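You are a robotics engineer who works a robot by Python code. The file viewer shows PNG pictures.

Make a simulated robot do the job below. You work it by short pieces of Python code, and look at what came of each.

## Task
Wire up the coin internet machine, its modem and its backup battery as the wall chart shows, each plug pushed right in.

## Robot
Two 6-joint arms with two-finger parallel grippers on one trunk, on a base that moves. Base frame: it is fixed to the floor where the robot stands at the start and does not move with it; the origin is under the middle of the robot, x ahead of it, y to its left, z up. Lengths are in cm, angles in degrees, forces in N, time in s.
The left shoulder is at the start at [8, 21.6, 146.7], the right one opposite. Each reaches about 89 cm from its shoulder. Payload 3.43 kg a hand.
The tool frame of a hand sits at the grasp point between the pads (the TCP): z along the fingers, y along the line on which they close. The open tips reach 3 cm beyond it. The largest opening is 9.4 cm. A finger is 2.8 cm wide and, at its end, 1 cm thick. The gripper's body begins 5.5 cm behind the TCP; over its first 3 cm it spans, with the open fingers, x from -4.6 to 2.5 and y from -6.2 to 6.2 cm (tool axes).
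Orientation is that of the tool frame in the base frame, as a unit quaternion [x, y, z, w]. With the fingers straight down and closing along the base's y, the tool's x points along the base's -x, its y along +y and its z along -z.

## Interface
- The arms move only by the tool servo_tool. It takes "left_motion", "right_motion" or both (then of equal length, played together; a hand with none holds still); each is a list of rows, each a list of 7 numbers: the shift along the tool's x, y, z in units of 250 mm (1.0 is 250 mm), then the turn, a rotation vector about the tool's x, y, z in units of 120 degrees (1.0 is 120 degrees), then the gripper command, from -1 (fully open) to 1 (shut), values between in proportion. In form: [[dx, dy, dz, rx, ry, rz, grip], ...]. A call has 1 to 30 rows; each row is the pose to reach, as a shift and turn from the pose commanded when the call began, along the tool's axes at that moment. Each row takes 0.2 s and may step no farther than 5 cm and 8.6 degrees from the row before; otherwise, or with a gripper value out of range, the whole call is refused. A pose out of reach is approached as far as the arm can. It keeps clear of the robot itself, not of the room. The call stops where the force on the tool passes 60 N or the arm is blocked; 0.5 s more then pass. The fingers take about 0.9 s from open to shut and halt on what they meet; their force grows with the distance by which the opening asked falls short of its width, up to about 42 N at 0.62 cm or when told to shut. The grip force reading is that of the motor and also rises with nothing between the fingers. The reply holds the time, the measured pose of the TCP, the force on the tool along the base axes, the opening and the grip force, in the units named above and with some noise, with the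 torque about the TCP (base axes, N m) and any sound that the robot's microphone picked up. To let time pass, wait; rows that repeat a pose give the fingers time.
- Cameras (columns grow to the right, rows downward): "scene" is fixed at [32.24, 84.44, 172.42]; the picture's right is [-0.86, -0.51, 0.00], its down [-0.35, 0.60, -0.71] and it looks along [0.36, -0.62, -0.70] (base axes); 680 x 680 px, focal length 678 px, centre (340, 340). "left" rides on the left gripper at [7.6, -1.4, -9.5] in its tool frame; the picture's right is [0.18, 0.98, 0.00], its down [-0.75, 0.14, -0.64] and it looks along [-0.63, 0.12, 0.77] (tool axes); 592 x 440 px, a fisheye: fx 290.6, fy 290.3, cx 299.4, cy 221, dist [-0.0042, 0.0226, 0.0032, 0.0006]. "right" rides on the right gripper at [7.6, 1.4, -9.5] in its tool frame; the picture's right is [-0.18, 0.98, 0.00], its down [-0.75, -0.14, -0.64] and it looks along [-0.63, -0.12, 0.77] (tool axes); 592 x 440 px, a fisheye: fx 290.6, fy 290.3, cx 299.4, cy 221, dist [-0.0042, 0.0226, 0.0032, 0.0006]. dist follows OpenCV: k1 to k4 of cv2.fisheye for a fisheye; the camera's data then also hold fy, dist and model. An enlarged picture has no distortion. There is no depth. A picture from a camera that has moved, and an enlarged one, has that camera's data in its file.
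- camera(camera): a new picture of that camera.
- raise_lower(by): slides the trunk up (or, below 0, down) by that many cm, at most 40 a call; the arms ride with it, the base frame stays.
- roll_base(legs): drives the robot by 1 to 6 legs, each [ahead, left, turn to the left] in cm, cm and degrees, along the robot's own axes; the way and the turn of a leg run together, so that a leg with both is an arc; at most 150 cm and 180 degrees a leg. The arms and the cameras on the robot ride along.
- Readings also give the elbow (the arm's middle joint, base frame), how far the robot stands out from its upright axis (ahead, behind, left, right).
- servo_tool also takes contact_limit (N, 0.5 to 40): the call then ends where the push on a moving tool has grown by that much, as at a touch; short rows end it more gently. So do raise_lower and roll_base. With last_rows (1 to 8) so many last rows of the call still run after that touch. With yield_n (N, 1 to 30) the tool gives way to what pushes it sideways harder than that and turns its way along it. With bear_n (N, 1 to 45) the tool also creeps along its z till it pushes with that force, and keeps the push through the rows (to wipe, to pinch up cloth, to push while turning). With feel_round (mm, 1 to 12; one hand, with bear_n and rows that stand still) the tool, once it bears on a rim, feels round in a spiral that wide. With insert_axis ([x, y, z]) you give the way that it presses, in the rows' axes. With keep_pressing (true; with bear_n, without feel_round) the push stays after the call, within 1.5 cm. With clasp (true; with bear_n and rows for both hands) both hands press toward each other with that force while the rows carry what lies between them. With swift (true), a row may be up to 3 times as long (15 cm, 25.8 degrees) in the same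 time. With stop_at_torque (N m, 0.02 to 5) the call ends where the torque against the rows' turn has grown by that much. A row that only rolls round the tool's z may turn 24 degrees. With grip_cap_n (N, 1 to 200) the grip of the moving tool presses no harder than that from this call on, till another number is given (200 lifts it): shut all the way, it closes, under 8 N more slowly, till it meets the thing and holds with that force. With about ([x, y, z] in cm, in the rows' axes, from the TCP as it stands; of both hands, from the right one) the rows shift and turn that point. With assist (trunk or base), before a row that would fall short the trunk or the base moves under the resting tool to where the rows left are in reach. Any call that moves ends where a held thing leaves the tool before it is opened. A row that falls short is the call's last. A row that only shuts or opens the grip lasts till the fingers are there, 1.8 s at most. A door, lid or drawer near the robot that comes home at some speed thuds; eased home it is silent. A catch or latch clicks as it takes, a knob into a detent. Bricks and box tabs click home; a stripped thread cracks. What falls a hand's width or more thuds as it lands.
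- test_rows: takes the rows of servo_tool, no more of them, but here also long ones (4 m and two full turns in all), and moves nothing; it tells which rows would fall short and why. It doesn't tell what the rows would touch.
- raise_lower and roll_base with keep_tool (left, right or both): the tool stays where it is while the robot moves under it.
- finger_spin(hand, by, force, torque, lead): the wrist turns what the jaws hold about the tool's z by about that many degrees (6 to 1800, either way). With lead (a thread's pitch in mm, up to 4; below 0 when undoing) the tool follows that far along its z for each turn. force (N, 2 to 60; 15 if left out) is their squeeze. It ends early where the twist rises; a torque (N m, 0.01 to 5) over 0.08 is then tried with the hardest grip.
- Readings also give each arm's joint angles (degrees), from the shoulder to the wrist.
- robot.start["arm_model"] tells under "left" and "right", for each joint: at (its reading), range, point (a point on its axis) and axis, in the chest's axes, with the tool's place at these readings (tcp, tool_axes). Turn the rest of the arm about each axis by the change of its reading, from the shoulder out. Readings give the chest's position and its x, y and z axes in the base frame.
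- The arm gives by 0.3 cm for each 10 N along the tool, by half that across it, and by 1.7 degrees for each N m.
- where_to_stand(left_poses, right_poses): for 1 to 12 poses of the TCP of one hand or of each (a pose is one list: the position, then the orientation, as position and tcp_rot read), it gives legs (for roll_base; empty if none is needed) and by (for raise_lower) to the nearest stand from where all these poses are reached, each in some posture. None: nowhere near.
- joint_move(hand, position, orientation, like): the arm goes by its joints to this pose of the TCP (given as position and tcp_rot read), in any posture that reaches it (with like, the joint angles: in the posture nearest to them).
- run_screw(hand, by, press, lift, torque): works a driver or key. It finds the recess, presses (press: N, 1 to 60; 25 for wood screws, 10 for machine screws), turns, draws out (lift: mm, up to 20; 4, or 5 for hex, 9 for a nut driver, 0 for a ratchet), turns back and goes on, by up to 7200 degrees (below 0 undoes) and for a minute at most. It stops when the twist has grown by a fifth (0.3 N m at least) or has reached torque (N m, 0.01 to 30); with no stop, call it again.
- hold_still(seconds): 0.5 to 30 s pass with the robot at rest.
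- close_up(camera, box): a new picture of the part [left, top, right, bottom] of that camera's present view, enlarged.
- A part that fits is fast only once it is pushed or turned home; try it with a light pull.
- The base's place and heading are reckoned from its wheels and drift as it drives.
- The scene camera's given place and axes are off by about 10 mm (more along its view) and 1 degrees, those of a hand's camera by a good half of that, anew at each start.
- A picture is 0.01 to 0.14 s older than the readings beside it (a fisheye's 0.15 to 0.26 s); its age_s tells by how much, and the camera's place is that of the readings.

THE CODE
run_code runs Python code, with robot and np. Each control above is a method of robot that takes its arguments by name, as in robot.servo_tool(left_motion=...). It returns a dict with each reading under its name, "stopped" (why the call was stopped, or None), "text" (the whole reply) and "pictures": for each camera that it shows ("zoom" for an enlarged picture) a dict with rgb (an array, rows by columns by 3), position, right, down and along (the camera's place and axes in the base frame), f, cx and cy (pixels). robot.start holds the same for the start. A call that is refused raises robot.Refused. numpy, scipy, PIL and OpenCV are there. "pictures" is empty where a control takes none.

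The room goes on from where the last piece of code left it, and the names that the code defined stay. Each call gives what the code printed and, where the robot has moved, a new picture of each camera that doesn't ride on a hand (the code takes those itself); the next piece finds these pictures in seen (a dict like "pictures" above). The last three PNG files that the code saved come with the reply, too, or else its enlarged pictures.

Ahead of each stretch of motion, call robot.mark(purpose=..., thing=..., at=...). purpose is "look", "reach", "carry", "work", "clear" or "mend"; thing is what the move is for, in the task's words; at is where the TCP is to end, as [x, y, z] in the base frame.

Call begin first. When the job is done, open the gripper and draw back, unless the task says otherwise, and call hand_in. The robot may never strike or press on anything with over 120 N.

Request:
begin()

```text
The code runs in /workdir/runs/start0.
t: 0.0
left_position: [47.25, 26.55, 99.96]
left_tcp_rot: [0.0, 1.0, 0.0, -0.001]
left_ft_force: [0.2, 0.2, 0.1]
left_wrist_torque: [0.03, 0.0, 0.01]
left_finger_gap: 9.41
left_grasp_force: 0.1
left_joint angles: [7.3, 8.4, 0.0, 104.9, 0.0, -113.3, -7.3]
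left_elbow: [16.95, 22.63, 111.2]
right_position: [38.52, -5.83, 99.94]
right_tcp_rot: [0.001, 1.0, 0.001, 0.0]
right_ft_force: [0.2, -0.1, -0.2]
right_wrist_torque: [-0.01, 0.04, -0.01]
right_finger_gap: 9.37
right_grasp_force: 0.0
right_joint angles: [-27.3, 0.5, 0.0, 114.5, 0.1, -114.9, 27.4]
right_elbow: [11.27, -19.79, 110.67]
trunk travel left (down, up): [-79.8, 4.2]
robot x, y, heading: [0.15, 0.1, -0.0]
stands out: [51.9, 33.2, 32.8, 31.0]
chest position: [-0.02, -0.01, 146.73]
chest axes: [[1.0, 0.0, -0.0002], [0.0, 1.0, 0.0], [0.0002, 0.0, 1.0]]
at 0 s; pictures: scene
```

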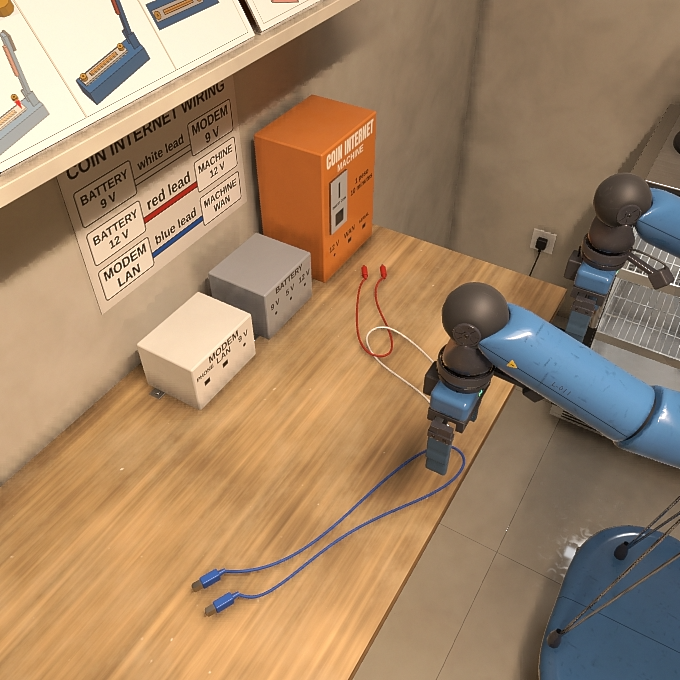

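```python
from PIL import Image
import json
print({k:(v if k not in('pictures','text') else None) for k,v in robot.start.items()})
def sv(p,name): Image.fromarray(np.asarray(p['rgb']).astype(np.uint8)).save(name)
r=robot.close_up(camera='scene',box=[40,70,280,310]); sv(r['pictures']['zoom'],'a.png')
r=robot.close_up(camera='scene',box=[130,170,400,440]); sv(r['pictures']['zoom'],'b.png')
print({k:v for k,v in r['pictures']['zoom'].items() if k!='rgb'}, r['pictures']['zoom']['rgb'].shape)
r=robot.close_up(camera='scene',box=[310,240,490,420]); sv(r['pictures']['zoom'],'c.png')
```

```text
{'stopped': None, 'text': None, 't': 0.0, 'left_position': [47.25, 26.55, 99.96], 'left_tcp_rot': [0.0, 1.0, 0.0, -0.001], 'left_ft_force': [0.2, 0.2, 0.1], 'left_wrist_torque': [0.03, 0.0, 0.01], 'left_finger_gap': 9.41, 'left_grasp_force': 0.1, 'left_joint angles': [7.3, 8.4, 0.0, 104.9, 0.0, -113.3, -7.3], 'left_elbow': [16.95, 22.63, 111.2], 'right_position': [38.52, -5.83, 99.94], 'right_tcp_rot': [0.001, 1.0, 0.001, 0.0], 'right_ft_force': [0.2, -0.1, -0.2], 'right_wrist_torque': [-0.01, 0.04, -0.01], 'right_finger_gap': 9.37, 'right_grasp_force': 0.0, 'right_joint angles': [-27.3, 0.5, 0.0, 114.5, 0.1, -114.9, 27.4], 'right_elbow': [11.27, -19.79, 110.67], 'trunk travel left (down, up)': [-79.8, 4.2], 'robot x, y, heading': [0.15, 0.1, -0.0], 'stands out': [51.9, 33.2, 32.8, 31.0], 'chest position': [-0.02, -0.01, 146.73], 'chest axes': [[1.0, 0.0, -0.0002], [0.0, 1.0, 0.0], [0.0002, 0.0, 1.0]], 'pictures': None, 'arm_model': {'left': {'at': [7.35, 8.37, 0.0, 104.87, 0.0, -113.25, -7.35], 'range': [[-107.0, 107.0], [-66.0, 124.0], [0.0, 0.0], [2.0, 147.0], [-164.0, 164.0], [-115.0, 115.0], [-172.0, 172.0]], 'point': [[7.97, 21.56, 10.21], [7.97, 21.56, 0.02], [9.55, 21.76, -10.73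], [16.84, 22.7, -35.29], [27.55, 24.08, -34.68], [47.23, 26.62, -26.16], [47.23, 26.62, -33.16]], 'axis': [[-0.0002, 0.0, 1.0], [0.1279, -0.9918, 0.0], [0.0, 0.0, 0.0], [0.1279, -0.9918, 0.0], [-0.9112, -0.1175, -0.3948], [0.1279, -0.9918, -0.0001], [-0.0001, -0.0001, 1.0]], 'slides': [False, False, False, False, False, False, False], 'tcp': [47.23, 26.62, -46.66], 'tool_axes': [[-1.0, 0.0, -0.0001], [0.0, 1.0, 0.0001], [0.0001, 0.0001, -1.0]]}, 'right': {'at': [-27.28, 0.46, 0.0, 114.52, 0.06, -114.9, 27.39], 'range': [[-107.0, 107.0], [-66.0, 124.0], [0.0, 0.0], [2.0, 147.0], [-164.0, 164.0], [-115.0, 115.0], [-172.0, 172.0]], 'point': [[7.97, -21.57, 10.21], [7.97, -21.57, 0.02], [8.05, -21.53, -10.85], [11.53, -19.74, -36.19], [21.11, -14.8, -35.25], [38.5, -5.83, -26.13], [38.51, -5.82, -33.13]], 'axis': [[0.0002, 0.0, -1.0], [0.4583, -0.8888, 0.0001], [0.0, 0.0, 0.0], [0.4583, -0.8888, 0.0001], [0.8056, 0.4154, 0.4224], [0.4587, -0.8886, -0.0009], [0.0009, 0.0015, -1.0]], 'slides': [False, False, False, False, False, False, False], 'tcp': [38.52, -5.8, -46.63], 'tool_axes': [[-1.0, 0.0015, -0.0009], [0.0015, 1.0, 0.0015], [0.0009, 0.0015, -1.0]]}}}
{'position': array([ 32.24,  84.44, 172.42]), 'right': array([-0.8621, -0.5068,  0.    ]), 'down': array([-0.355 ,  0.6039, -0.7136]), 'along': array([ 0.3616, -0.6152, -0.7005]), 'f': 1706.8, 'cx': 528.9, 'cy': 428.1, 'age_s': 0.128} (680, 680, 3)
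at 0 s; pictures: a.png, b.png, c.png
```

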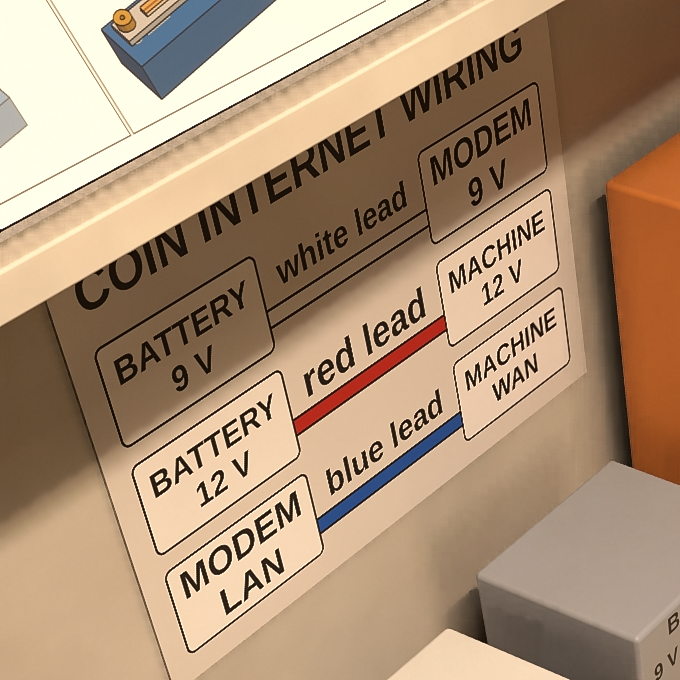

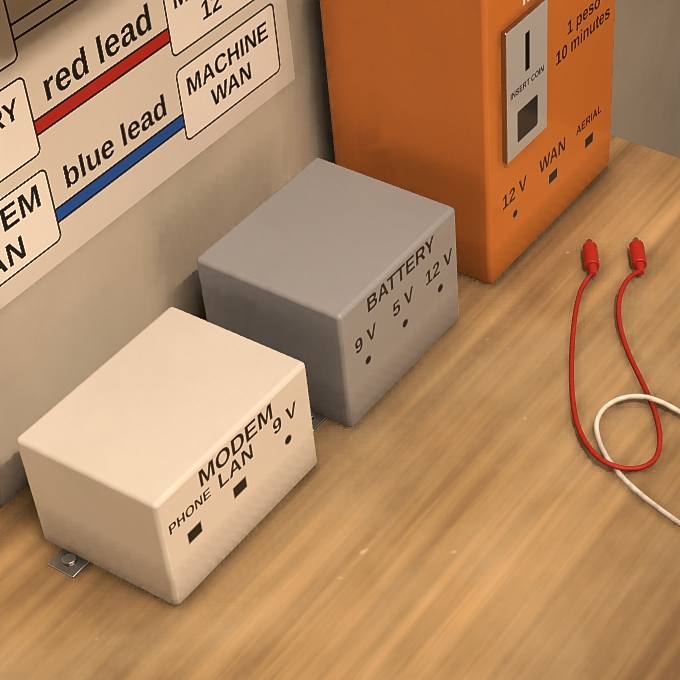

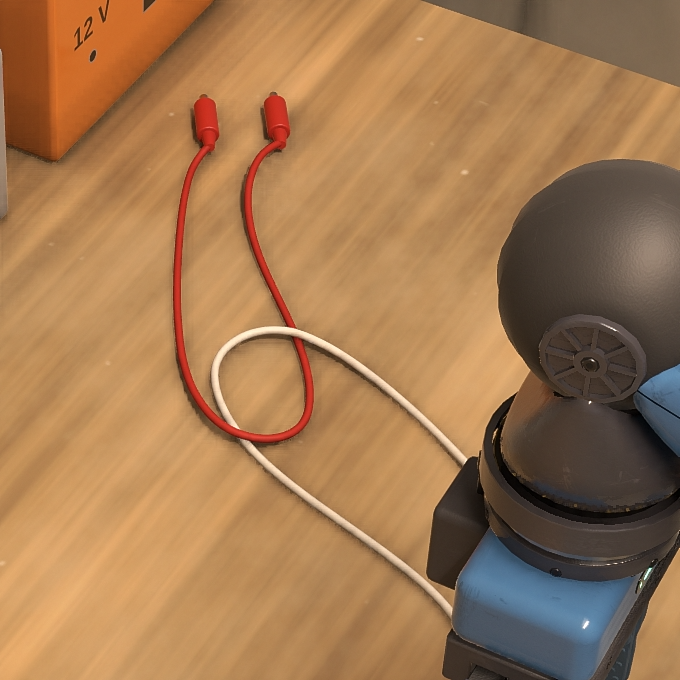

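```python
L0=robot.camera(camera='left')['pictures']['left']; sv(L0,'l.png')
R0=robot.camera(camera='right')['pictures']['right']; sv(R0,'r.png')
print({k:v for k,v in L0.items() if k!='rgb'})
print({k:v for k,v in R0.items() if k!='rgb'})
```

```text
{'position': array([ 39.53,  25.26, 109.44]), 'right': array([-0.1834,  0.983 ,  0.0011]), 'down': array([0.7539, 0.14  , 0.6419]), 'along': array([ 0.6308,  0.1186, -0.7668]), 'f': 290.6, 'cx': 299.4, 'cy': 221.0, 'fy': 290.3, 'dist': array([-0.0042,  0.0226,  0.0032,  0.0006]), 'model': 'fisheye', 'age_s': 0.19}
{'position': array([ 30.78,  -4.36, 109.49]), 'right': array([1.854e-01, 9.826e-01, 8.000e-04]), 'down': array([ 0.7526, -0.1425,  0.6429]), 'along': array([ 0.6319, -0.1185, -0.7659]), 'f': 290.6, 'cx': 299.4, 'cy': 221.0, 'fy': 290.3, 'dist': array([-0.0042,  0.0226,  0.0032,  0.0006]), 'model': 'fisheye', 'age_s': 0.207}
at 0 s; pictures: l.png, r.png
```

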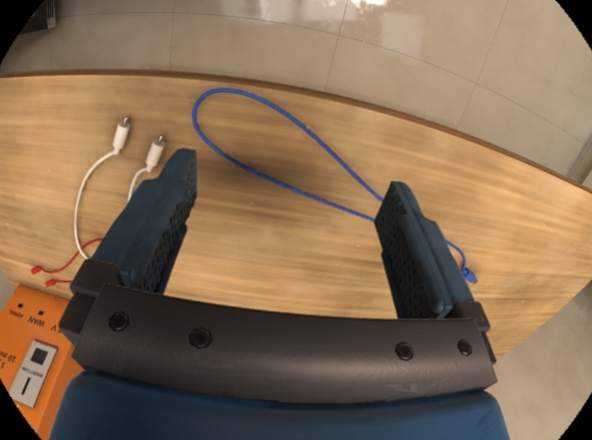

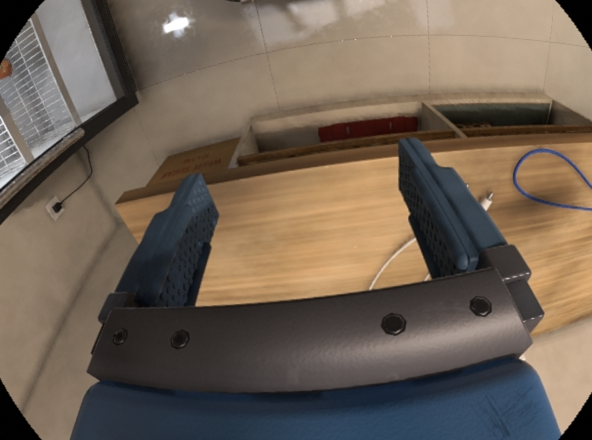

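```python
import cv2
from scipy.spatial.transform import Rotation as Rot
S0=robot.start['pictures']['scene']
def ray(p,u,v):
    if p.get('model')=='fisheye':
        K=np.array([[p['f'],0,p['cx']],[0,p['fy'],p['cy']],[0,0,1.]])
        x=(u-p['cx'])/p['f']; y=(v-p['cy'])/p['fy']; td=np.hypot(x,y); th=td
        k=p['dist']
        for _ in range(20):
            f=th*(1+k[0]*th**2+k[1]*th**4+k[2]*th**6+k[3]*th**8)-td
            df=1+3*k[0]*th**2+5*k[1]*th**4+7*k[2]*th**6+9*k[3]*th**8
            th-=f/df
        s=np.sin(th)/max(td,1e-9); d=np.array([x*s,y*s,np.cos(th)])
    else:
        d=np.array([(u-p['cx'])/p['f'],(v-p['cy'])/p.get('fy',p['f']),1.])
    w=d[0]*np.array(p['right'])+d[1]*np.array(p['down'])+d[2]*np.array(p['along'])
    return np.array(p['position'],float),w/np.linalg.norm(w)
def onz(p,u,v,z):
    o,d=ray(p,u,v); return o+d*(z-o[2])/d[2]
def onplane(p,u,v,p0,n):
    o,d=ray(p,u,v); n=np.array(n,float); return o+d*((np.array(p0)-o)@n)/(d@n)
def tri(*rs):
    A=np.zeros((3,3));b=np.zeros(3)
    for o,d in rs:
        M=np.eye(3)-np.outer(d,d);A+=M;b+=M@o
    x=np.linalg.solve(A,b)
    return x,[round(float(np.linalg.norm(np.cross(x-o,d))),2) for o,d in rs]
def proj(p,X):
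    X=np.array(X,float)-p['position']; c=np.array([X@p['right'],X@p['down'],X@p['along']])
    if p.get('model')=='fisheye':
        r=np.hypot(c[0],c[1]); th=np.arctan2(r,c[2]);k=p['dist']
        td=th*(1+k[0]*th**2+k[1]*th**4+k[2]*th**6+k[3]*th**8)
        return np.array([p['cx']+p['f']*td*c[0]/r,p['cy']+p['fy']*td*c[1]/r])
    return np.array([p['cx']+p['f']*c[0]/c[2],p['cy']+p.get('fy',p['f'])*c[1]/c[2]])
def zoom(cam,box,name=None):
    z=robot.close_up(camera=cam,box=[int(b) for b in box])['pictures']['zoom']
    if name: sv(z,name)
    return z
np.set_printoptions(precision=2,suppress=True)
ZB=zoom('scene',[175,545,265,635],'a.png')
ZW=zoom('left',[90,100,190,200],'b.png')
ZR=zoom('left',[0,240,110,350],'c.png')
print({k:v for k,v in ZR.items() if k!='rgb'}, ZR['rgb'].shape)
```

```text
{'position': array([ 39.53,  25.26, 109.44]), 'right': array([-0.18,  0.98,  0.  ]), 'down': array([0.75, 0.14, 0.64]), 'along': array([ 0.63,  0.12, -0.77]), 'f': 602.5, 'cx': 1050.8, 'cy': 46.1, 'age_s': 0.19} (592, 592, 3)
at 0 s; pictures: a.png, b.png, c.png
```

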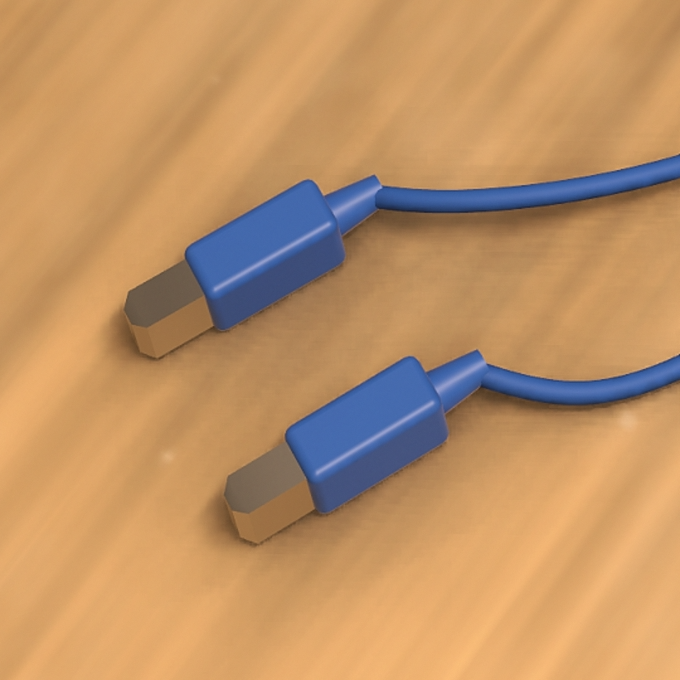

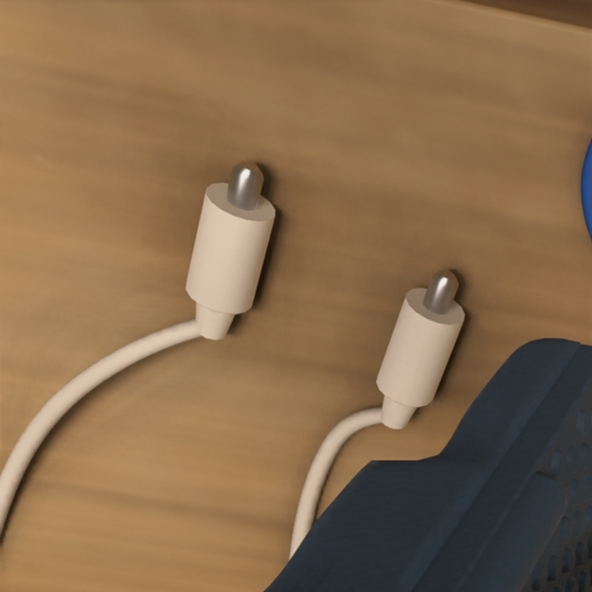

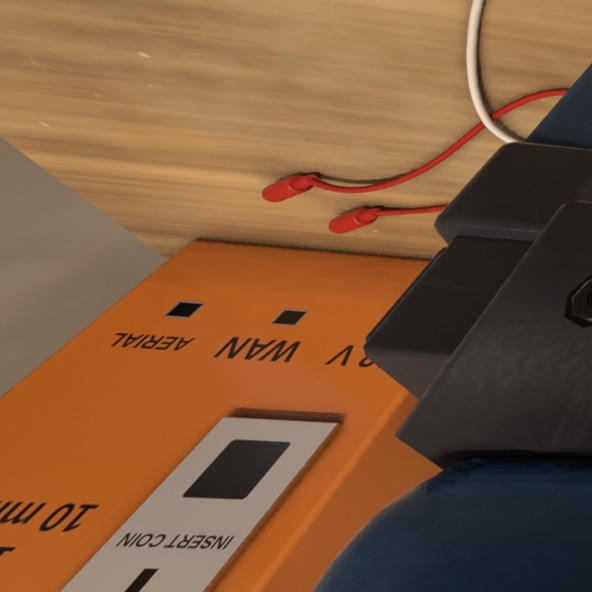

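```python
ZM=zoom('scene',[310,195,400,285],'a.png')
ZBa=zoom('scene',[240,250,330,340],'b.png')
ZMo=zoom('scene',[175,310,275,410],'c.png')
```

```text
at 0 s; pictures: a.png, b.png, c.png
```

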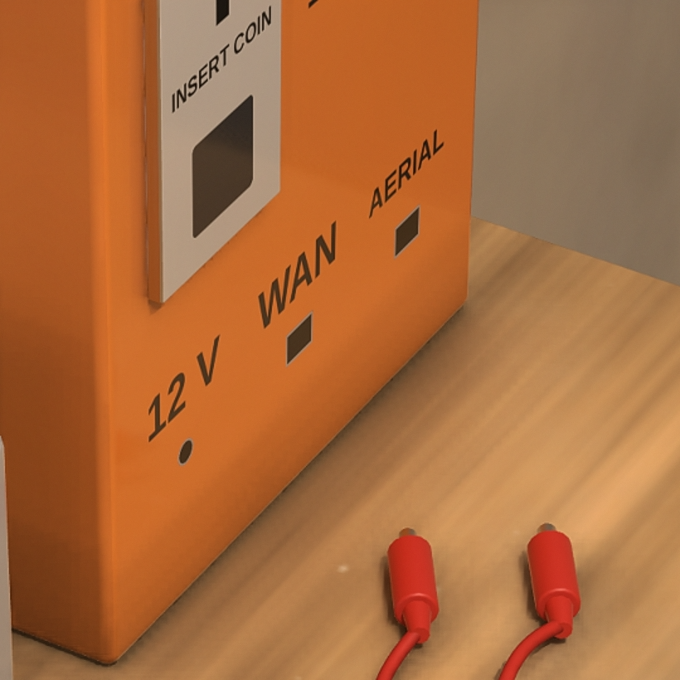

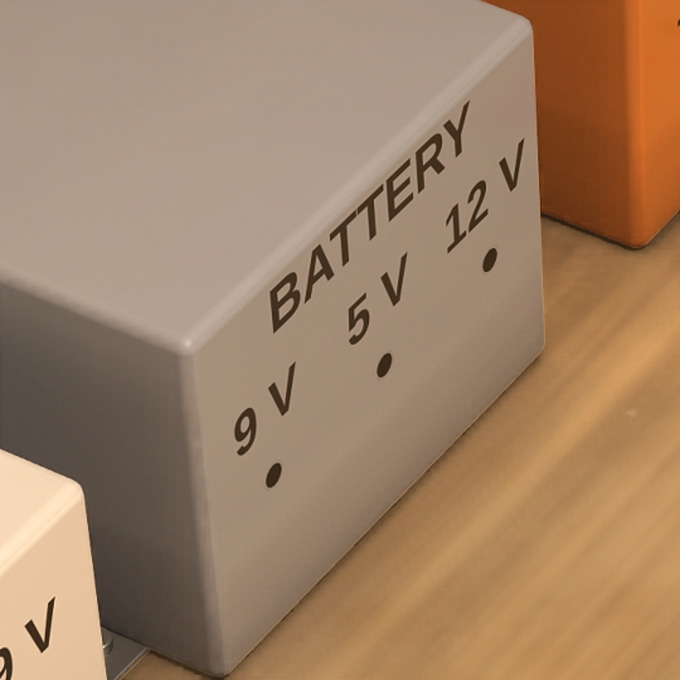

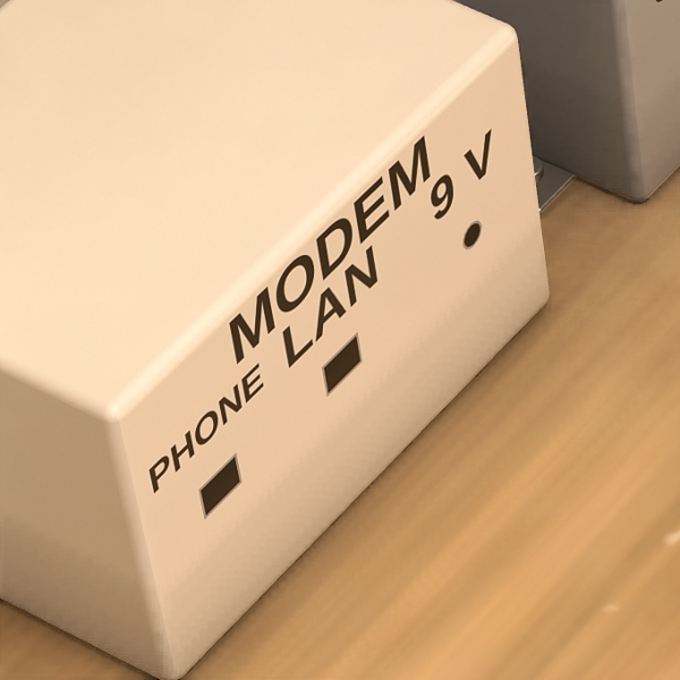

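```python
print('WAN',tri(ray(ZM,299.5,339),ray(ZR,290,317.5)))
print('AER',tri(ray(ZM,407,232),ray(ZR,185,310)))
print('corner',tri(ray(ZM,466,308),ray(ZR,197,240)))
print('red1',tri(ray(ZM,413,580),ray(ZR,350,221)))
print('red2',tri(ray(ZM,553,575),ray(ZR,286,188)))
print('loop', tri(ray(S0,463,458),ray(L0,205,95)))
ZB2=zoom('left',[430,230,500,300],'a.png')
ZW2=zoom('right',[450,160,530,240],'b.png')
ZL=zoom('scene',[390,400,500,510],'c.png')
```

```text
WAN (array([ 88.21, -16.39,  89.52]), [1.2, 1.2])
AER (array([ 87.84, -21.95,  89.78]), [1.22, 1.22])
corner (array([ 87.57, -25.32,  85.22]), [1.27, 1.27])
red1 (array([ 83.1 , -13.78,  85.08]), [1.25, 1.25])
red2 (array([ 79.75, -15.71,  85.19]), [1.22, 1.22])
loop (array([48.4 , 17.11, 80.3 ]), [0.16, 0.16])
at 0 s; pictures: a.png, b.png, c.png
```

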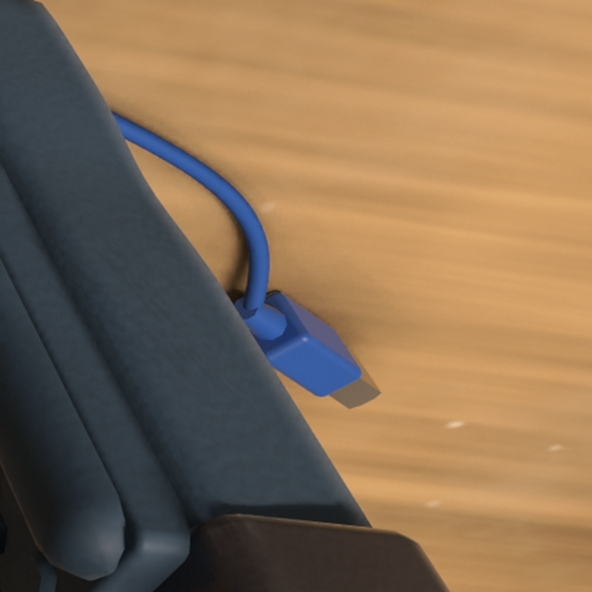

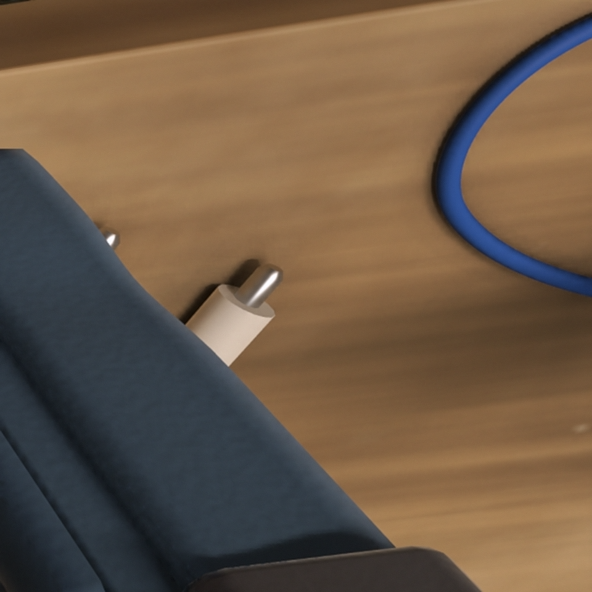

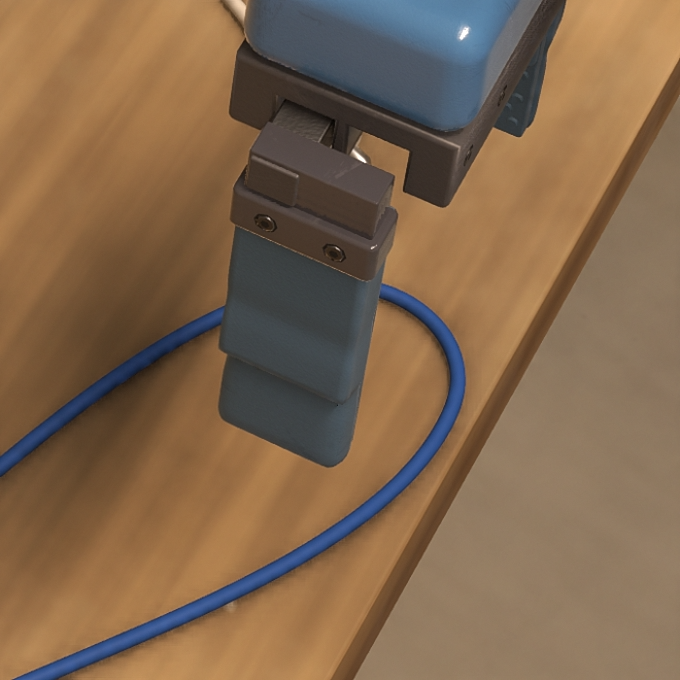

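```python
print('white tip2',tri(ray(ZW,446,275),ray(ZW2,276,269)))
print('white tip1',tri(ray(ZW,247,167),ray(ZW2,113,233)))
print('blue rear',tri(ray(ZB,484,370),ray(ZB2,253,308)))
print('blue corner',tri(ray(ZB,440,408),ray(ZB2,280,296)))
for z in (82,83,84):
    print(z)
    print(' edge L',[onz(L0,u,v,z) for u,v in [(20,76),(200,77),(400,114),(580,190)]])
    print(' edge R',[onz(R0,u,v,z) for u,v in [(117,204),(300,167),(500,141),(580,135)]])
    print(' edge S',[onz(S0,u,v,z) for u,v in [(349,679),(470,464),(565,291),(380,227)]])
for p,h in ((L0,'left'),(R0,'right')):
    P=np.array(robot.start[h+'_position']);R=Rot.from_quat(robot.start[h+'_tcp_rot'])
    print(h,[proj(p,P+R.apply([x,y,3])) for x in(1.4,-1.4) for y in (-4.7,4.7)])
    print(h,'scene',[proj(S0,P+R.apply([x,y,3])) for x in(1.4,-1.4) for y in (-5.7,5.7)])
print([proj(ZL,np.array([47.25,26.55,99.96])+np.array([x,5.7,-3])) for x in (1.4,-1.4)])
```

```text
white tip2 (array([50.79, 14.57, 85.73]), [0.36, 0.36])
white tip1 (array([49.16, 10.87, 85.72]), [0.36, 0.36])
blue rear (array([65.11, 55.69, 84.06]), [0.28, 0.28])
blue corner (array([65.3 , 56.63, 83.63]), [0.06, 0.06])
82
 edge L [array([46.05, -7.28, 82.  ]), array([46.24, 16.92, 82.  ]), array([46.41, 36.89, 82.  ]), array([47.67, 72.1 , 82.  ])]
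 edge R [array([ 45.94, -32.22,  82.  ]), array([45.99, -7.14, 82.  ]), array([45.73, 16.96, 82.  ]), array([45.57, 31.55, 82.  ])]
 edge S [array([47.  , 57.09, 82.  ]), array([46.52, 18.95, 82.  ]), array([ 46.32, -30.81,  82.  ]), array([ 89.76, -31.53,  82.  ])]
83
 edge L [array([45.81, -6.09, 83.  ]), array([45.99, 17.22, 83.  ]), array([46.16, 36.47, 83.  ]), array([47.37, 70.39, 83.  ])]
 edge R [array([ 45.39, -31.21,  83.  ]), array([45.43, -7.04, 83.  ]), array([45.19, 16.19, 83.  ]), array([45.03, 30.25, 83.  ])]
 edge S [array([46.83, 57.39, 83.  ]), array([46.36, 19.68, 83.  ]), array([ 46.16, -29.54,  83.  ]), array([ 89.12, -30.24,  83.  ])]
84
 edge L [array([45.57, -4.9 , 84.  ]), array([45.75, 17.52, 84.  ]), array([45.91, 36.04, 84.  ]), array([47.07, 68.68, 84.  ])]
 edge R [array([ 44.84, -30.19,  84.  ]), array([44.88, -6.94, 84.  ]), array([44.64, 15.41, 84.  ]), array([44.49, 28.94, 84.  ])]
 edge S [array([46.67, 57.7 , 84.  ]), array([46.21, 20.4 , 84.  ]), array([ 46.01, -28.26,  84.  ]), array([ 88.49, -28.96,  84.  ])]
left [array([205.33, 143.59]), array([391.41, 174.03]), array([205.11, 190.73]), array([373.89, 215.63])]
left scene [array([483.37, 414.24]), array([451.  , 471.94]), array([465.18, 406.62]), array([431.76, 463.08])]
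right [array([204.78, 173.99]), array([389.52, 143.48]), array([222.38, 215.3 ]), array([390.14, 190.48])]
right scene [array([604.91, 305.37]), array([585.51, 346.68]), array([588.32, 299.78]), array([568.02, 340.34])]
[array([257.89, 389.76]), array([376.78, 444.66])]
at 0 s; pictures: none, as the robot has not moved
```

```python
zt=84
A=onz(ZMo,178,684,zt);B=onz(ZMo,549,304,zt);print('modem bottom',A,B)
C=onz(ZBa,224,678,zt);D=onz(ZBa,544,351,zt);print('batt bottom',C,D)
E=onz(ZM,112,665,zt);F=onz(ZM,466,308,zt);print('mach bottom',E,F)
def face(a,b):
    d=b-a;n=np.array([d[1],-d[0],0]);return a,n/np.linalg.norm(n)
for nm,p,(a,b),pts in (('modem',ZMo,(A,B),[(221,486),(342.5,364),(472.5,235),(117,415),(515,30)]),('batt',ZBa,(C,D),[(274,475),(384,365),(490,260),(187,347),(530,22)]),('mach',ZM,(E,F),[(185.5,452),(299.5,339),(407,232),(148,300),(162,303),(280,190)])):
    p0,n=face(a,b);print(nm,n,[onplane(p,u,v,p0,n) for u,v in pts])
print('mach top',onplane(S0,322,155,*face(E,F)))
print('wall/table',onz(S0,0,487,zt),onz(S0,135,367,zt))
for z in(125,130,135,140): print('shelf',z,onz(S0,0,205,z),onz(S0,360,0,z))
for z in(0,15,25,35): print('base',z,onz(S0,540,660,z),onz(S0,570,560,z),onz(S0,620,527,z))
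print('white',[onz(ZW,u,v,zt+.65) for u,v in [(247,165),(210,335),(446,272),(394,425)]])
print('red',[onz(ZM,u,v,zt+.65) for u,v in [(407,530),(418,635),(546,525),(561,630)]])
print('blue',[onz(ZB,u,v,zt+.65) for u,v in [(135,328),(380,190),(236,512),(484,367)]])
z=zoom('scene',[480,480,680,680],'a.png'); z=zoom('right',[130,0,560,200],'b.png'); z=zoom('scene',[530,160,680,350],'c.png')
```

```text
modem bottom [89.44 33.26 84.  ] [89.18 17.87 84.  ]
batt bottom [89.22 13.37 84.  ] [88.97 -1.06 84.  ]
mach bottom [88.95 -5.93 84.  ] [ 88.51 -25.09  84.  ]
modem [-1.    0.02  0.  ] [array([89.39, 30.58, 88.77]), array([89.31, 25.82, 88.81]), array([89.23, 20.46, 88.81]), array([89.44, 33.28, 93.79]), array([89.18, 17.86, 93.92])]
batt [-1.    0.02  0.  ] [array([89.17, 10.71, 88.69]), array([89.09,  5.97, 88.72]), array([89.01,  1.2 , 88.72]), array([89.22, 13.49, 94.84]), array([88.97, -1.  , 94.84])]
mach [-1.    0.02  0.  ] [array([88.86, -9.71, 88.71]), array([ 88.72, -15.6 ,  88.77]), array([ 88.59, -21.44,  88.84]), array([88.9 , -7.96, 94.73]), array([88.88, -8.63, 94.23]), array([ 88.75, -14.49,  94.3 ])]
mach top [ 88.95  -5.86 112.85]
wall/table [106.38  60.67  84.  ] [106.02  31.33  84.  ]
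shelf 125 [105.69  43.57 125.  ] [103.44 -44.76 125.  ]
shelf 130 [ 97.94  47.88 130.  ] [ 95.94 -31.14 130.  ]
shelf 135 [ 90.2   52.19 135.  ] [ 88.43 -17.51 135.  ]
shelf 140 [ 82.46  56.5  140.  ] [ 80.92  -3.89 140.  ]
base 0 [22.19  4.73  0.  ] [ 23.69 -24.91   0.  ] [ 14.46 -41.97   0.  ]
base 15 [23.07 11.67 15.  ] [ 24.43 -15.39  15.  ] [ 16.01 -30.98  15.  ]
base 25 [23.65 16.29 25.  ] [24.93 -9.05 25.  ] [ 17.04 -23.64  25.  ]
base 35 [24.23 20.91 35.  ] [25.43 -2.71 35.  ] [ 18.07 -16.31  35.  ]
white [array([49.94, 10.03, 84.65]), array([54.29,  8.12, 84.65]), array([51.63, 13.93, 84.65]), array([56.04, 12.03, 84.65])]
red [array([ 84.54, -14.35,  84.65]), array([ 82.08, -10.52,  84.65]), array([ 81.34, -16.49,  84.65]), array([ 78.86, -12.66,  84.65])]
blue [array([70.43, 58.55, 84.65]), array([68.26, 54.25, 84.65]), array([66.8 , 60.26, 84.65]), array([64.64, 55.98, 84.65])]
at 0 s; pictures: a.png, b.png, c.png
```

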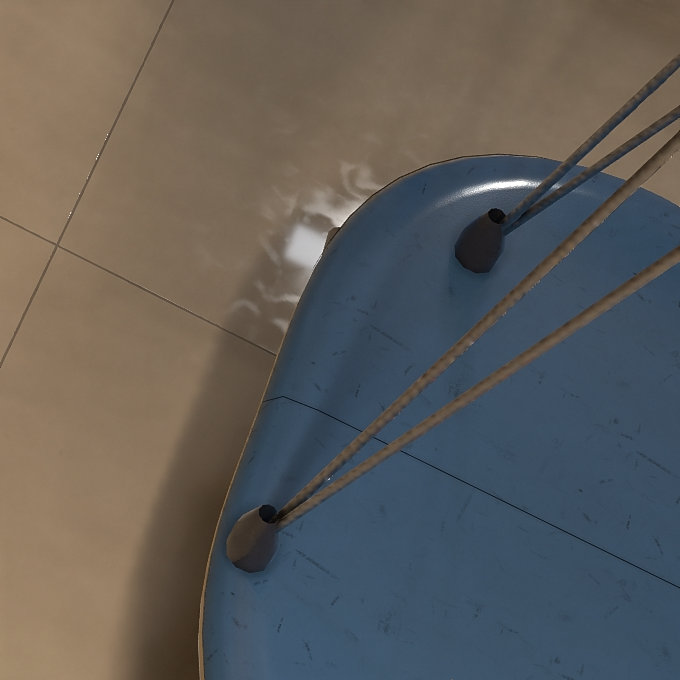

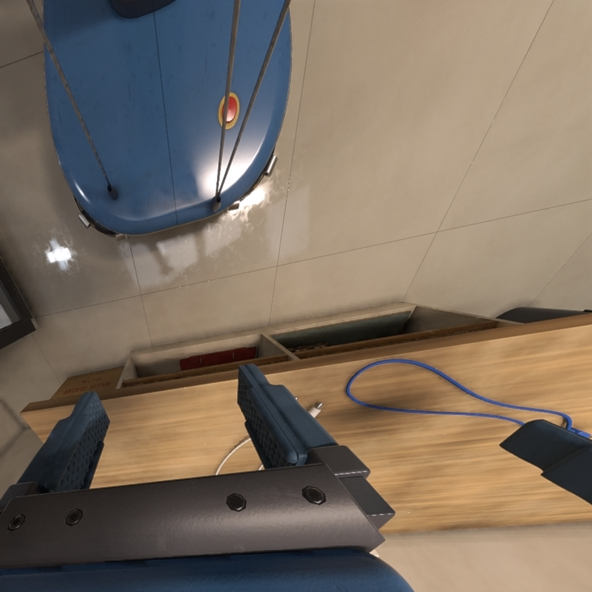

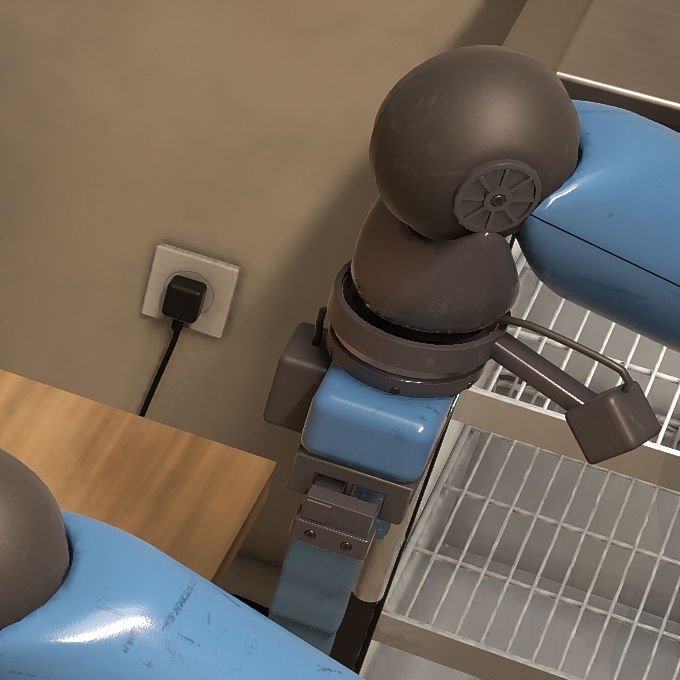

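```python
from scipy.optimize import least_squares
from scipy.spatial.transform import Slerp
AM=robot.start['arm_model']
def fk(h,q):
    m=AM[h];R=np.eye(3);t=np.zeros(3);pts=[]
    for i in range(7):
        a=np.array(m['axis'][i]);p=np.array(m['point'][i]);pts.append(R@p+t)
        if np.linalg.norm(a)<.5: continue
        Ri=Rot.from_rotvec(a/np.linalg.norm(a)*np.radians(q[i]-m['at'][i])).as_matrix()
        t=R@(p-Ri@p)+t;R=R@Ri
    return R@np.array(m['tcp'])+t,R@np.array(m['tool_axes']).T,pts
RD=Rot.from_quat([0,1,0,0])
def ori(yaw,tilt): return Rot.from_euler('z',yaw,degrees=True)*Rot.from_euler('y',-tilt,degrees=True)*RD
def ik(h,P,R,chest,q0=None):
    m=AM[h];idx=[0,1,3,4,5,6];q0=np.array(m['at'] if q0 is None else q0,float)
    def f(x):
        q=q0.copy();q[idx]=x;p,r,_=fk(h,q)
        return np.r_[p+chest-P,20*(Rot.from_matrix(r)*R.inv()).as_rotvec()]
    s=least_squares(f,q0[idx]);q=q0.copy();q[idx]=s.x
    return q,np.linalg.norm(s.fun)
print(ori(0,30).apply([0,0,1]))
poses=[('left',(54,13,87),157,0),('left',(52,9,96),157,0),('left',(87.5,20.5,91.2),0,0),('left',(87.5,10.7,91.2),0,0),('left',(69,56,87),63,0),('left',(65,57,87.4),63,30),('left',(86,-15.6,91.5),0,30),
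('right',(83,-12,87),-57,0),('right',(80,-14,87.4),-57,30),('right',(87.5,1.2,91.2),0,0),('right',(86,1.2,91.5),0,30),('right',(86,-9.7,91.5),0,30)]
for ch in ([15,0,137],[15,0,130],[15,-5,133]):
    print(ch)
    for h,P,y,t in poses:
        q0=np.array(AM[h]['at']); q0[6]+= y if h=='left' else -y
        print('  ',h,P,y,t,*ik(h,np.array(P),ori(y,t),np.array(ch),q0))
lp=[list(P)+list(ori(y,t).as_quat()) for h,P,y,t in poses if h=='left'];rp=[list(P)+list(ori(y,t).as_quat()) for h,P,y,t in poses if h=='right']
print(robot.where_to_stand(left_poses=lp,right_poses=rp)['text'])
print('floor stuff',[onz(R0,u,v,0) for u,v in [(250,112),(430,93),(545,95),(165,157)]], [onz(R0,u,v,30) for u,v in [(250,118),(430,101),(550,100),(165,157)]])
print('rack',[onz(R0,u,v,0) for u,v in [(137,100),(105,0)]])
```

```text
[ 0.5   0.   -0.87]
[15, 0, 137]
   left (54, 13, 87) 157 0 [ -15.42   -4.32    0.    113.42    0.01 -109.11  172.43] 3.034499196189176e-14
   left (52, 9, 96) 157 0 [ -23.4     0.12    0.    125.96    0.01 -126.09  180.4 ] 9.18755029709557e-13
   left (87.5, 20.5, 91.2) 0 0 [ -0.94  62.59   0.    12.49   0.01 -73.77   0.94] 0.6758192720962235
   left (87.5, 10.7, 91.2) 0 0 [ -9.55  62.72   0.    12.49   0.01 -72.71   9.55] 1.2848042005407472
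   left (69, 56, 87) 63 0 [ 36.81  39.12   0.    50.81  -0.   -89.94  26.19] 1.5326326866830252e-14
   left (65, 57, 87.4) 63 30 [ 35.15  16.4    0.    83.56 -14.11 -73.42  28.69] 3.347241558922112e-11
   left (86, -15.6, 91.5) 0 30 [-34.91  60.4    0.    12.49 -21.81 -47.27  45.67] 1.5369340501073083
   right (83, -12, 87) -57 0 [ -9.06  49.9    0.    30.35  -0.   -80.26  66.06] 6.144862645353209e-14
   right (80, -14, 87.4) -57 30 [-17.45  31.47   0.    59.97 -29.   -83.56  75.74] 1.6838836548708616e-10
   right (87.5, 1.2, 91.2) 0 0 [-19.44  63.11   0.    12.49   0.   -69.18  19.44] 3.3299579946871725
   right (86, 1.2, 91.5) 0 30 [-23.34  38.71   0.    54.68 -12.52 -65.99  25.66] 2.2643809827510094e-09
   right (86, -9.7, 91.5) 0 30 [-12.68  31.59   0.    67.12  -6.73 -69.46  13.39] 3.8053373836786893e-10
[15, 0, 130]
   left (54, 13, 87) 157 0 [ -15.42   -0.61    0.    122.73    0.01 -122.14  172.43] 6.173129209818443e-14
   left (52, 9, 96) 157 0 [ -23.39    7.43    0.    132.52    0.02 -139.97  180.4 ] 2.112241439183527e-11
   left (87.5, 20.5, 91.2) 0 0 [ -0.94  57.81   0.    34.98   0.01 -92.8    0.94] 3.6696150896148774e-11
   left (87.5, 10.7, 91.2) 0 0 [ -9.55  62.41   0.    25.56   0.01 -87.99   9.55] 1.244910221072324e-11
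   left (69, 56, 87) 63 0 [  36.81   39.01    0.     63.57   -0.   -102.6    26.19] 9.333452329604207e-09
   left (65, 57, 87.4) 63 30 [ 35.15  18.23   0.    93.64 -13.56 -84.98  25.8 ] 2.1746235231843026e-11
   left (86, -15.6, 91.5) 0 30 [-35.15  59.28   0.    27.58 -18.85 -62.9   40.22] 3.200782860685691e-13
   right (83, -12, 87) -57 0 [ -9.06  46.43   0.    49.79  -0.   -96.23  66.06] 1.5570010007343665e-13
   right (80, -14, 87.4) -57 30 [-17.45  31.71   0.    72.14 -28.89 -94.43  69.74] 4.604341261532352e-11
   right (87.5, 1.2, 91.2) 0 0 [-19.44  68.87   0.    12.49   0.   -77.89  19.44] 1.7405830472185964
   right (86, 1.2, 91.5) 0 30 [-23.34  39.43   0.    65.97 -11.69 -77.73  23.01] 3.343634742681032e-10
   right (86, -9.7, 91.5) 0 30 [-12.68  33.33   0.    76.83  -6.38 -80.83  12.05] 1.049631931122091e-10
[15, -5, 133]
   left (54, 13, 87) 157 0 [  -6.54   -4.      0.    120.56    0.01 -116.57  163.54] 4.2295036648557336e-10
   left (52, 9, 96) 157 0 [ -14.59    1.62    0.    132.82    0.01 -134.46  171.6 ] 3.7094984028124684e-13
   left (87.5, 20.5, 91.2) 0 0 [  3.5   60.71   0.    23.62   0.01 -84.34  -3.5 ] 1.2144273071893833e-12
   left (87.5, 10.7, 91.2) 0 0 [ -5.18  62.02   0.    20.9    0.01 -82.93   5.19] 5.214336756424273e-09
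   left (69, 56, 87) 63 0 [ 40.6   46.43   0.    44.42  -0.   -90.87  22.4 ] 8.334183818747698e-11
   left (65, 57, 87.4) 63 30 [ 39.96  22.12   0.    82.28 -11.6  -76.69  22.93] 1.1193256370253153e-09
   left (86, -15.6, 91.5) 0 30 [-31.35  49.56   0.    41.55 -16.56 -65.81  34.78] 7.074960463636591e-14
   right (83, -12, 87) -57 0 [-13.65  50.21   0.    37.11  -0.   -87.32  70.64] 1.71701678547939e-10
   right (80, -14, 87.4) -57 30 [-22.37  34.65   0.    61.7  -29.43 -90.23  77.63] 7.821291661989078e-11
   right (87.5, 1.2, 91.2) 0 0 [-23.29  66.56   0.    12.49   0.   -71.98  23.29] 3.621486844066377
   right (86, 1.2, 91.5) 0 30 [-27.76  43.57   0.    52.95 -14.34 -70.05  29.49] 2.8714301566073533e-08
   right (86, -9.7, 91.5) 0 30 [-17.73  34.69   0.    68.98  -9.07 -75.06  17.83] 7.312069923419711e-11
legs: None
by: None
floor stuff [array([ 62.78, -29.95,   0.  ]), array([65.37, 42.09,  0.  ]), array([ 67.45, 104.3 ,   0.  ]), array([ 73.04, -73.56,   0.  ])] [array([ 55.8 , -23.42,  30.  ]), array([58.39, 29.37, 30.  ]), array([59.2 , 77.46, 30.  ]), array([ 61.46, -54.6 ,  30.  ])]
rack [array([ 44.2 , -75.27,  -0.  ]), array([  0.17, -73.25,   0.  ])]
at 0 s; pictures: scene
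```

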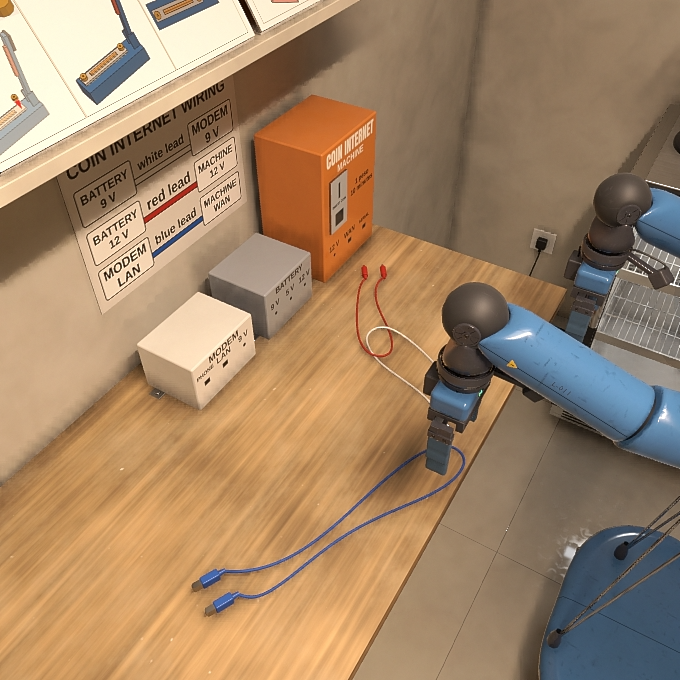

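```python
poses=[('left',(52.3,9,87),157,0),('left',(52.3,9,92),157,0),('left',(54,13,92),157,0),('left',(87.5,20.5,91.2),0,0),('left',(87.5,10.7,91.2),0,0),('left',(69,56,87),63,0),('left',(69,56,87),63,15),('left',(65,57,87.4),63,30),('left',(87.5,25.8,91.2),0,0),('left',(86,-15.6,91.5),0,30),
('left',(82.5,-11,87.4),-57,30),('left',(80,-14,87),-57,0),('left',(87.5,1.2,91.2),0,0),('left',(86,-9.7,91.5),0,30),('right',(66,-31,99),60,30)]
for ch in ([20,-10,139],[21,-9,138]):
    print(ch)
    for h,P,y,t in poses:
        q0=np.array(AM[h]['at']); q0[6]+= y if h=='left' else -y
        q,e=ik(h,np.array(P),ori(y,t),np.array(ch),q0)
        print('  ',h,P,y,t,q,round(e,2))
STILES0=[zoom('scene',b) for b in ([200,300,440,540],[280,220,520,460],[100,440,340,680],[260,400,500,640])]
```

```text
[20, -10, 139]
   left (52.3, 9, 87) 157 0 [  -6.    -17.3     0.    121.46    0.01 -104.17  163.01] 0.0
   left (52.3, 9, 92) 157 0 [  -6.    -15.48    0.    129.21    0.01 -113.74  163.01] 0.0
   left (54, 13, 92) 157 0 [   3.17  -12.81    0.    127.      0.01 -114.2   153.83] 0.0
   left (87.5, 20.5, 91.2) 0 0 [  8.55  45.84   0.    42.28   0.   -88.14  -8.54] 0.0
   left (87.5, 10.7, 91.2) 0 0 [ -0.82  43.88   0.    46.     0.01 -89.89   0.82] 0.0
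   left (69, 56, 87) 63 0 [ 47.3   52.62   0.    21.08  -0.   -73.71  15.71] 0.0
   left (69, 56, 87) 63 15 [ 45.81  34.87   0.    53.49  -4.57 -74.07  17.9 ] 0.0
   left (65, 57, 87.4) 63 30 [ 48.29  21.47   0.    72.49  -8.06 -65.01  16.23] 0.0
   left (87.5, 25.8, 91.2) 0 0 [ 13.46  49.37   0.    35.48   0.   -84.87 -13.46] 0.0
   left (86, -15.6, 91.5) 0 30 [-29.62  33.37   0.    60.52 -15.45 -67.99  32.13] 0.0
   left (82.5, -11, 87.4) -57 30 [-15.92  25.7    0.    65.89  20.56 -69.36 -44.58] 0.0
   left (80, -14, 87) -57 0 [-26.16  41.35   0.    43.07   0.01 -84.44 -30.84] 0.0
   left (87.5, 1.2, 91.2) 0 0 [ -9.87  46.57   0.    40.9    0.01 -87.48   9.87] 0.0
   left (86, -9.7, 91.5) 0 30 [-23.99  28.08   0.    69.39 -12.47 -70.12  25.38] 0.0
   right (66, -31, 99) 60 30 [  14.16    2.2     0.    120.02   30.84 -110.27  -60.18] 0.0
[21, -9, 138]
   left (52.3, 9, 87) 157 0 [  -8.67  -18.49    0.    124.18    0.01 -105.7   165.68] 0.0
   left (52.3, 9, 92) 157 0 [  -8.67  -16.4     0.    131.82    0.01 -115.44  165.68] 0.0
   left (54, 13, 92) 157 0 [   1.01  -13.98    0.    129.87    0.01 -115.91  155.99] 0.0
   left (87.5, 20.5, 91.2) 0 0 [  7.73  42.37   0.    50.6    0.   -92.99  -7.73] 0.0
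   left (87.5, 10.7, 91.2) 0 0 [ -1.81  41.12   0.    52.91   0.01 -94.05   1.82] 0.0
   left (69, 56, 87) 63 0 [ 47.35  44.15   0.    39.66  -0.   -83.83  15.65] 0.0
   left (69, 56, 87) 63 15 [ 45.83  31.5    0.    61.11  -4.48 -78.29  17.53] 0.0
   left (65, 57, 87.4) 63 30 [ 48.39  18.94   0.    78.09  -7.82 -68.03  15.67] 0.0
   left (87.5, 25.8, 91.2) 0 0 [ 12.75  44.91   0.    45.87   0.   -90.79 -12.75] 0.0
   left (86, -15.6, 91.5) 0 30 [-31.05  32.57   0.    63.68 -15.85 -70.65  32.92] 0.0
   left (82.5, -11, 87.4) -57 30 [-17.33  24.29   0.    69.91  19.7  -71.33 -42.22] 0.0
   left (80, -14, 87) -57 0 [-27.49  39.58   0.    48.16   0.01 -87.75 -29.5 ] 0.0
   left (87.5, 1.2, 91.2) 0 0 [-10.98  43.83   0.    47.89   0.01 -91.73  10.98] 0.0
   left (86, -9.7, 91.5) 0 30 [-25.45  27.24   0.    72.55 -12.99 -72.7   26.33] 0.0
   right (66, -31, 99) 60 30 [  16.26    1.9     0.    122.38   31.82 -112.94  -60.63] 0.0
at 0 s; pictures: 022_zoom.png, 023_zoom.png, 024_zoom.png
```

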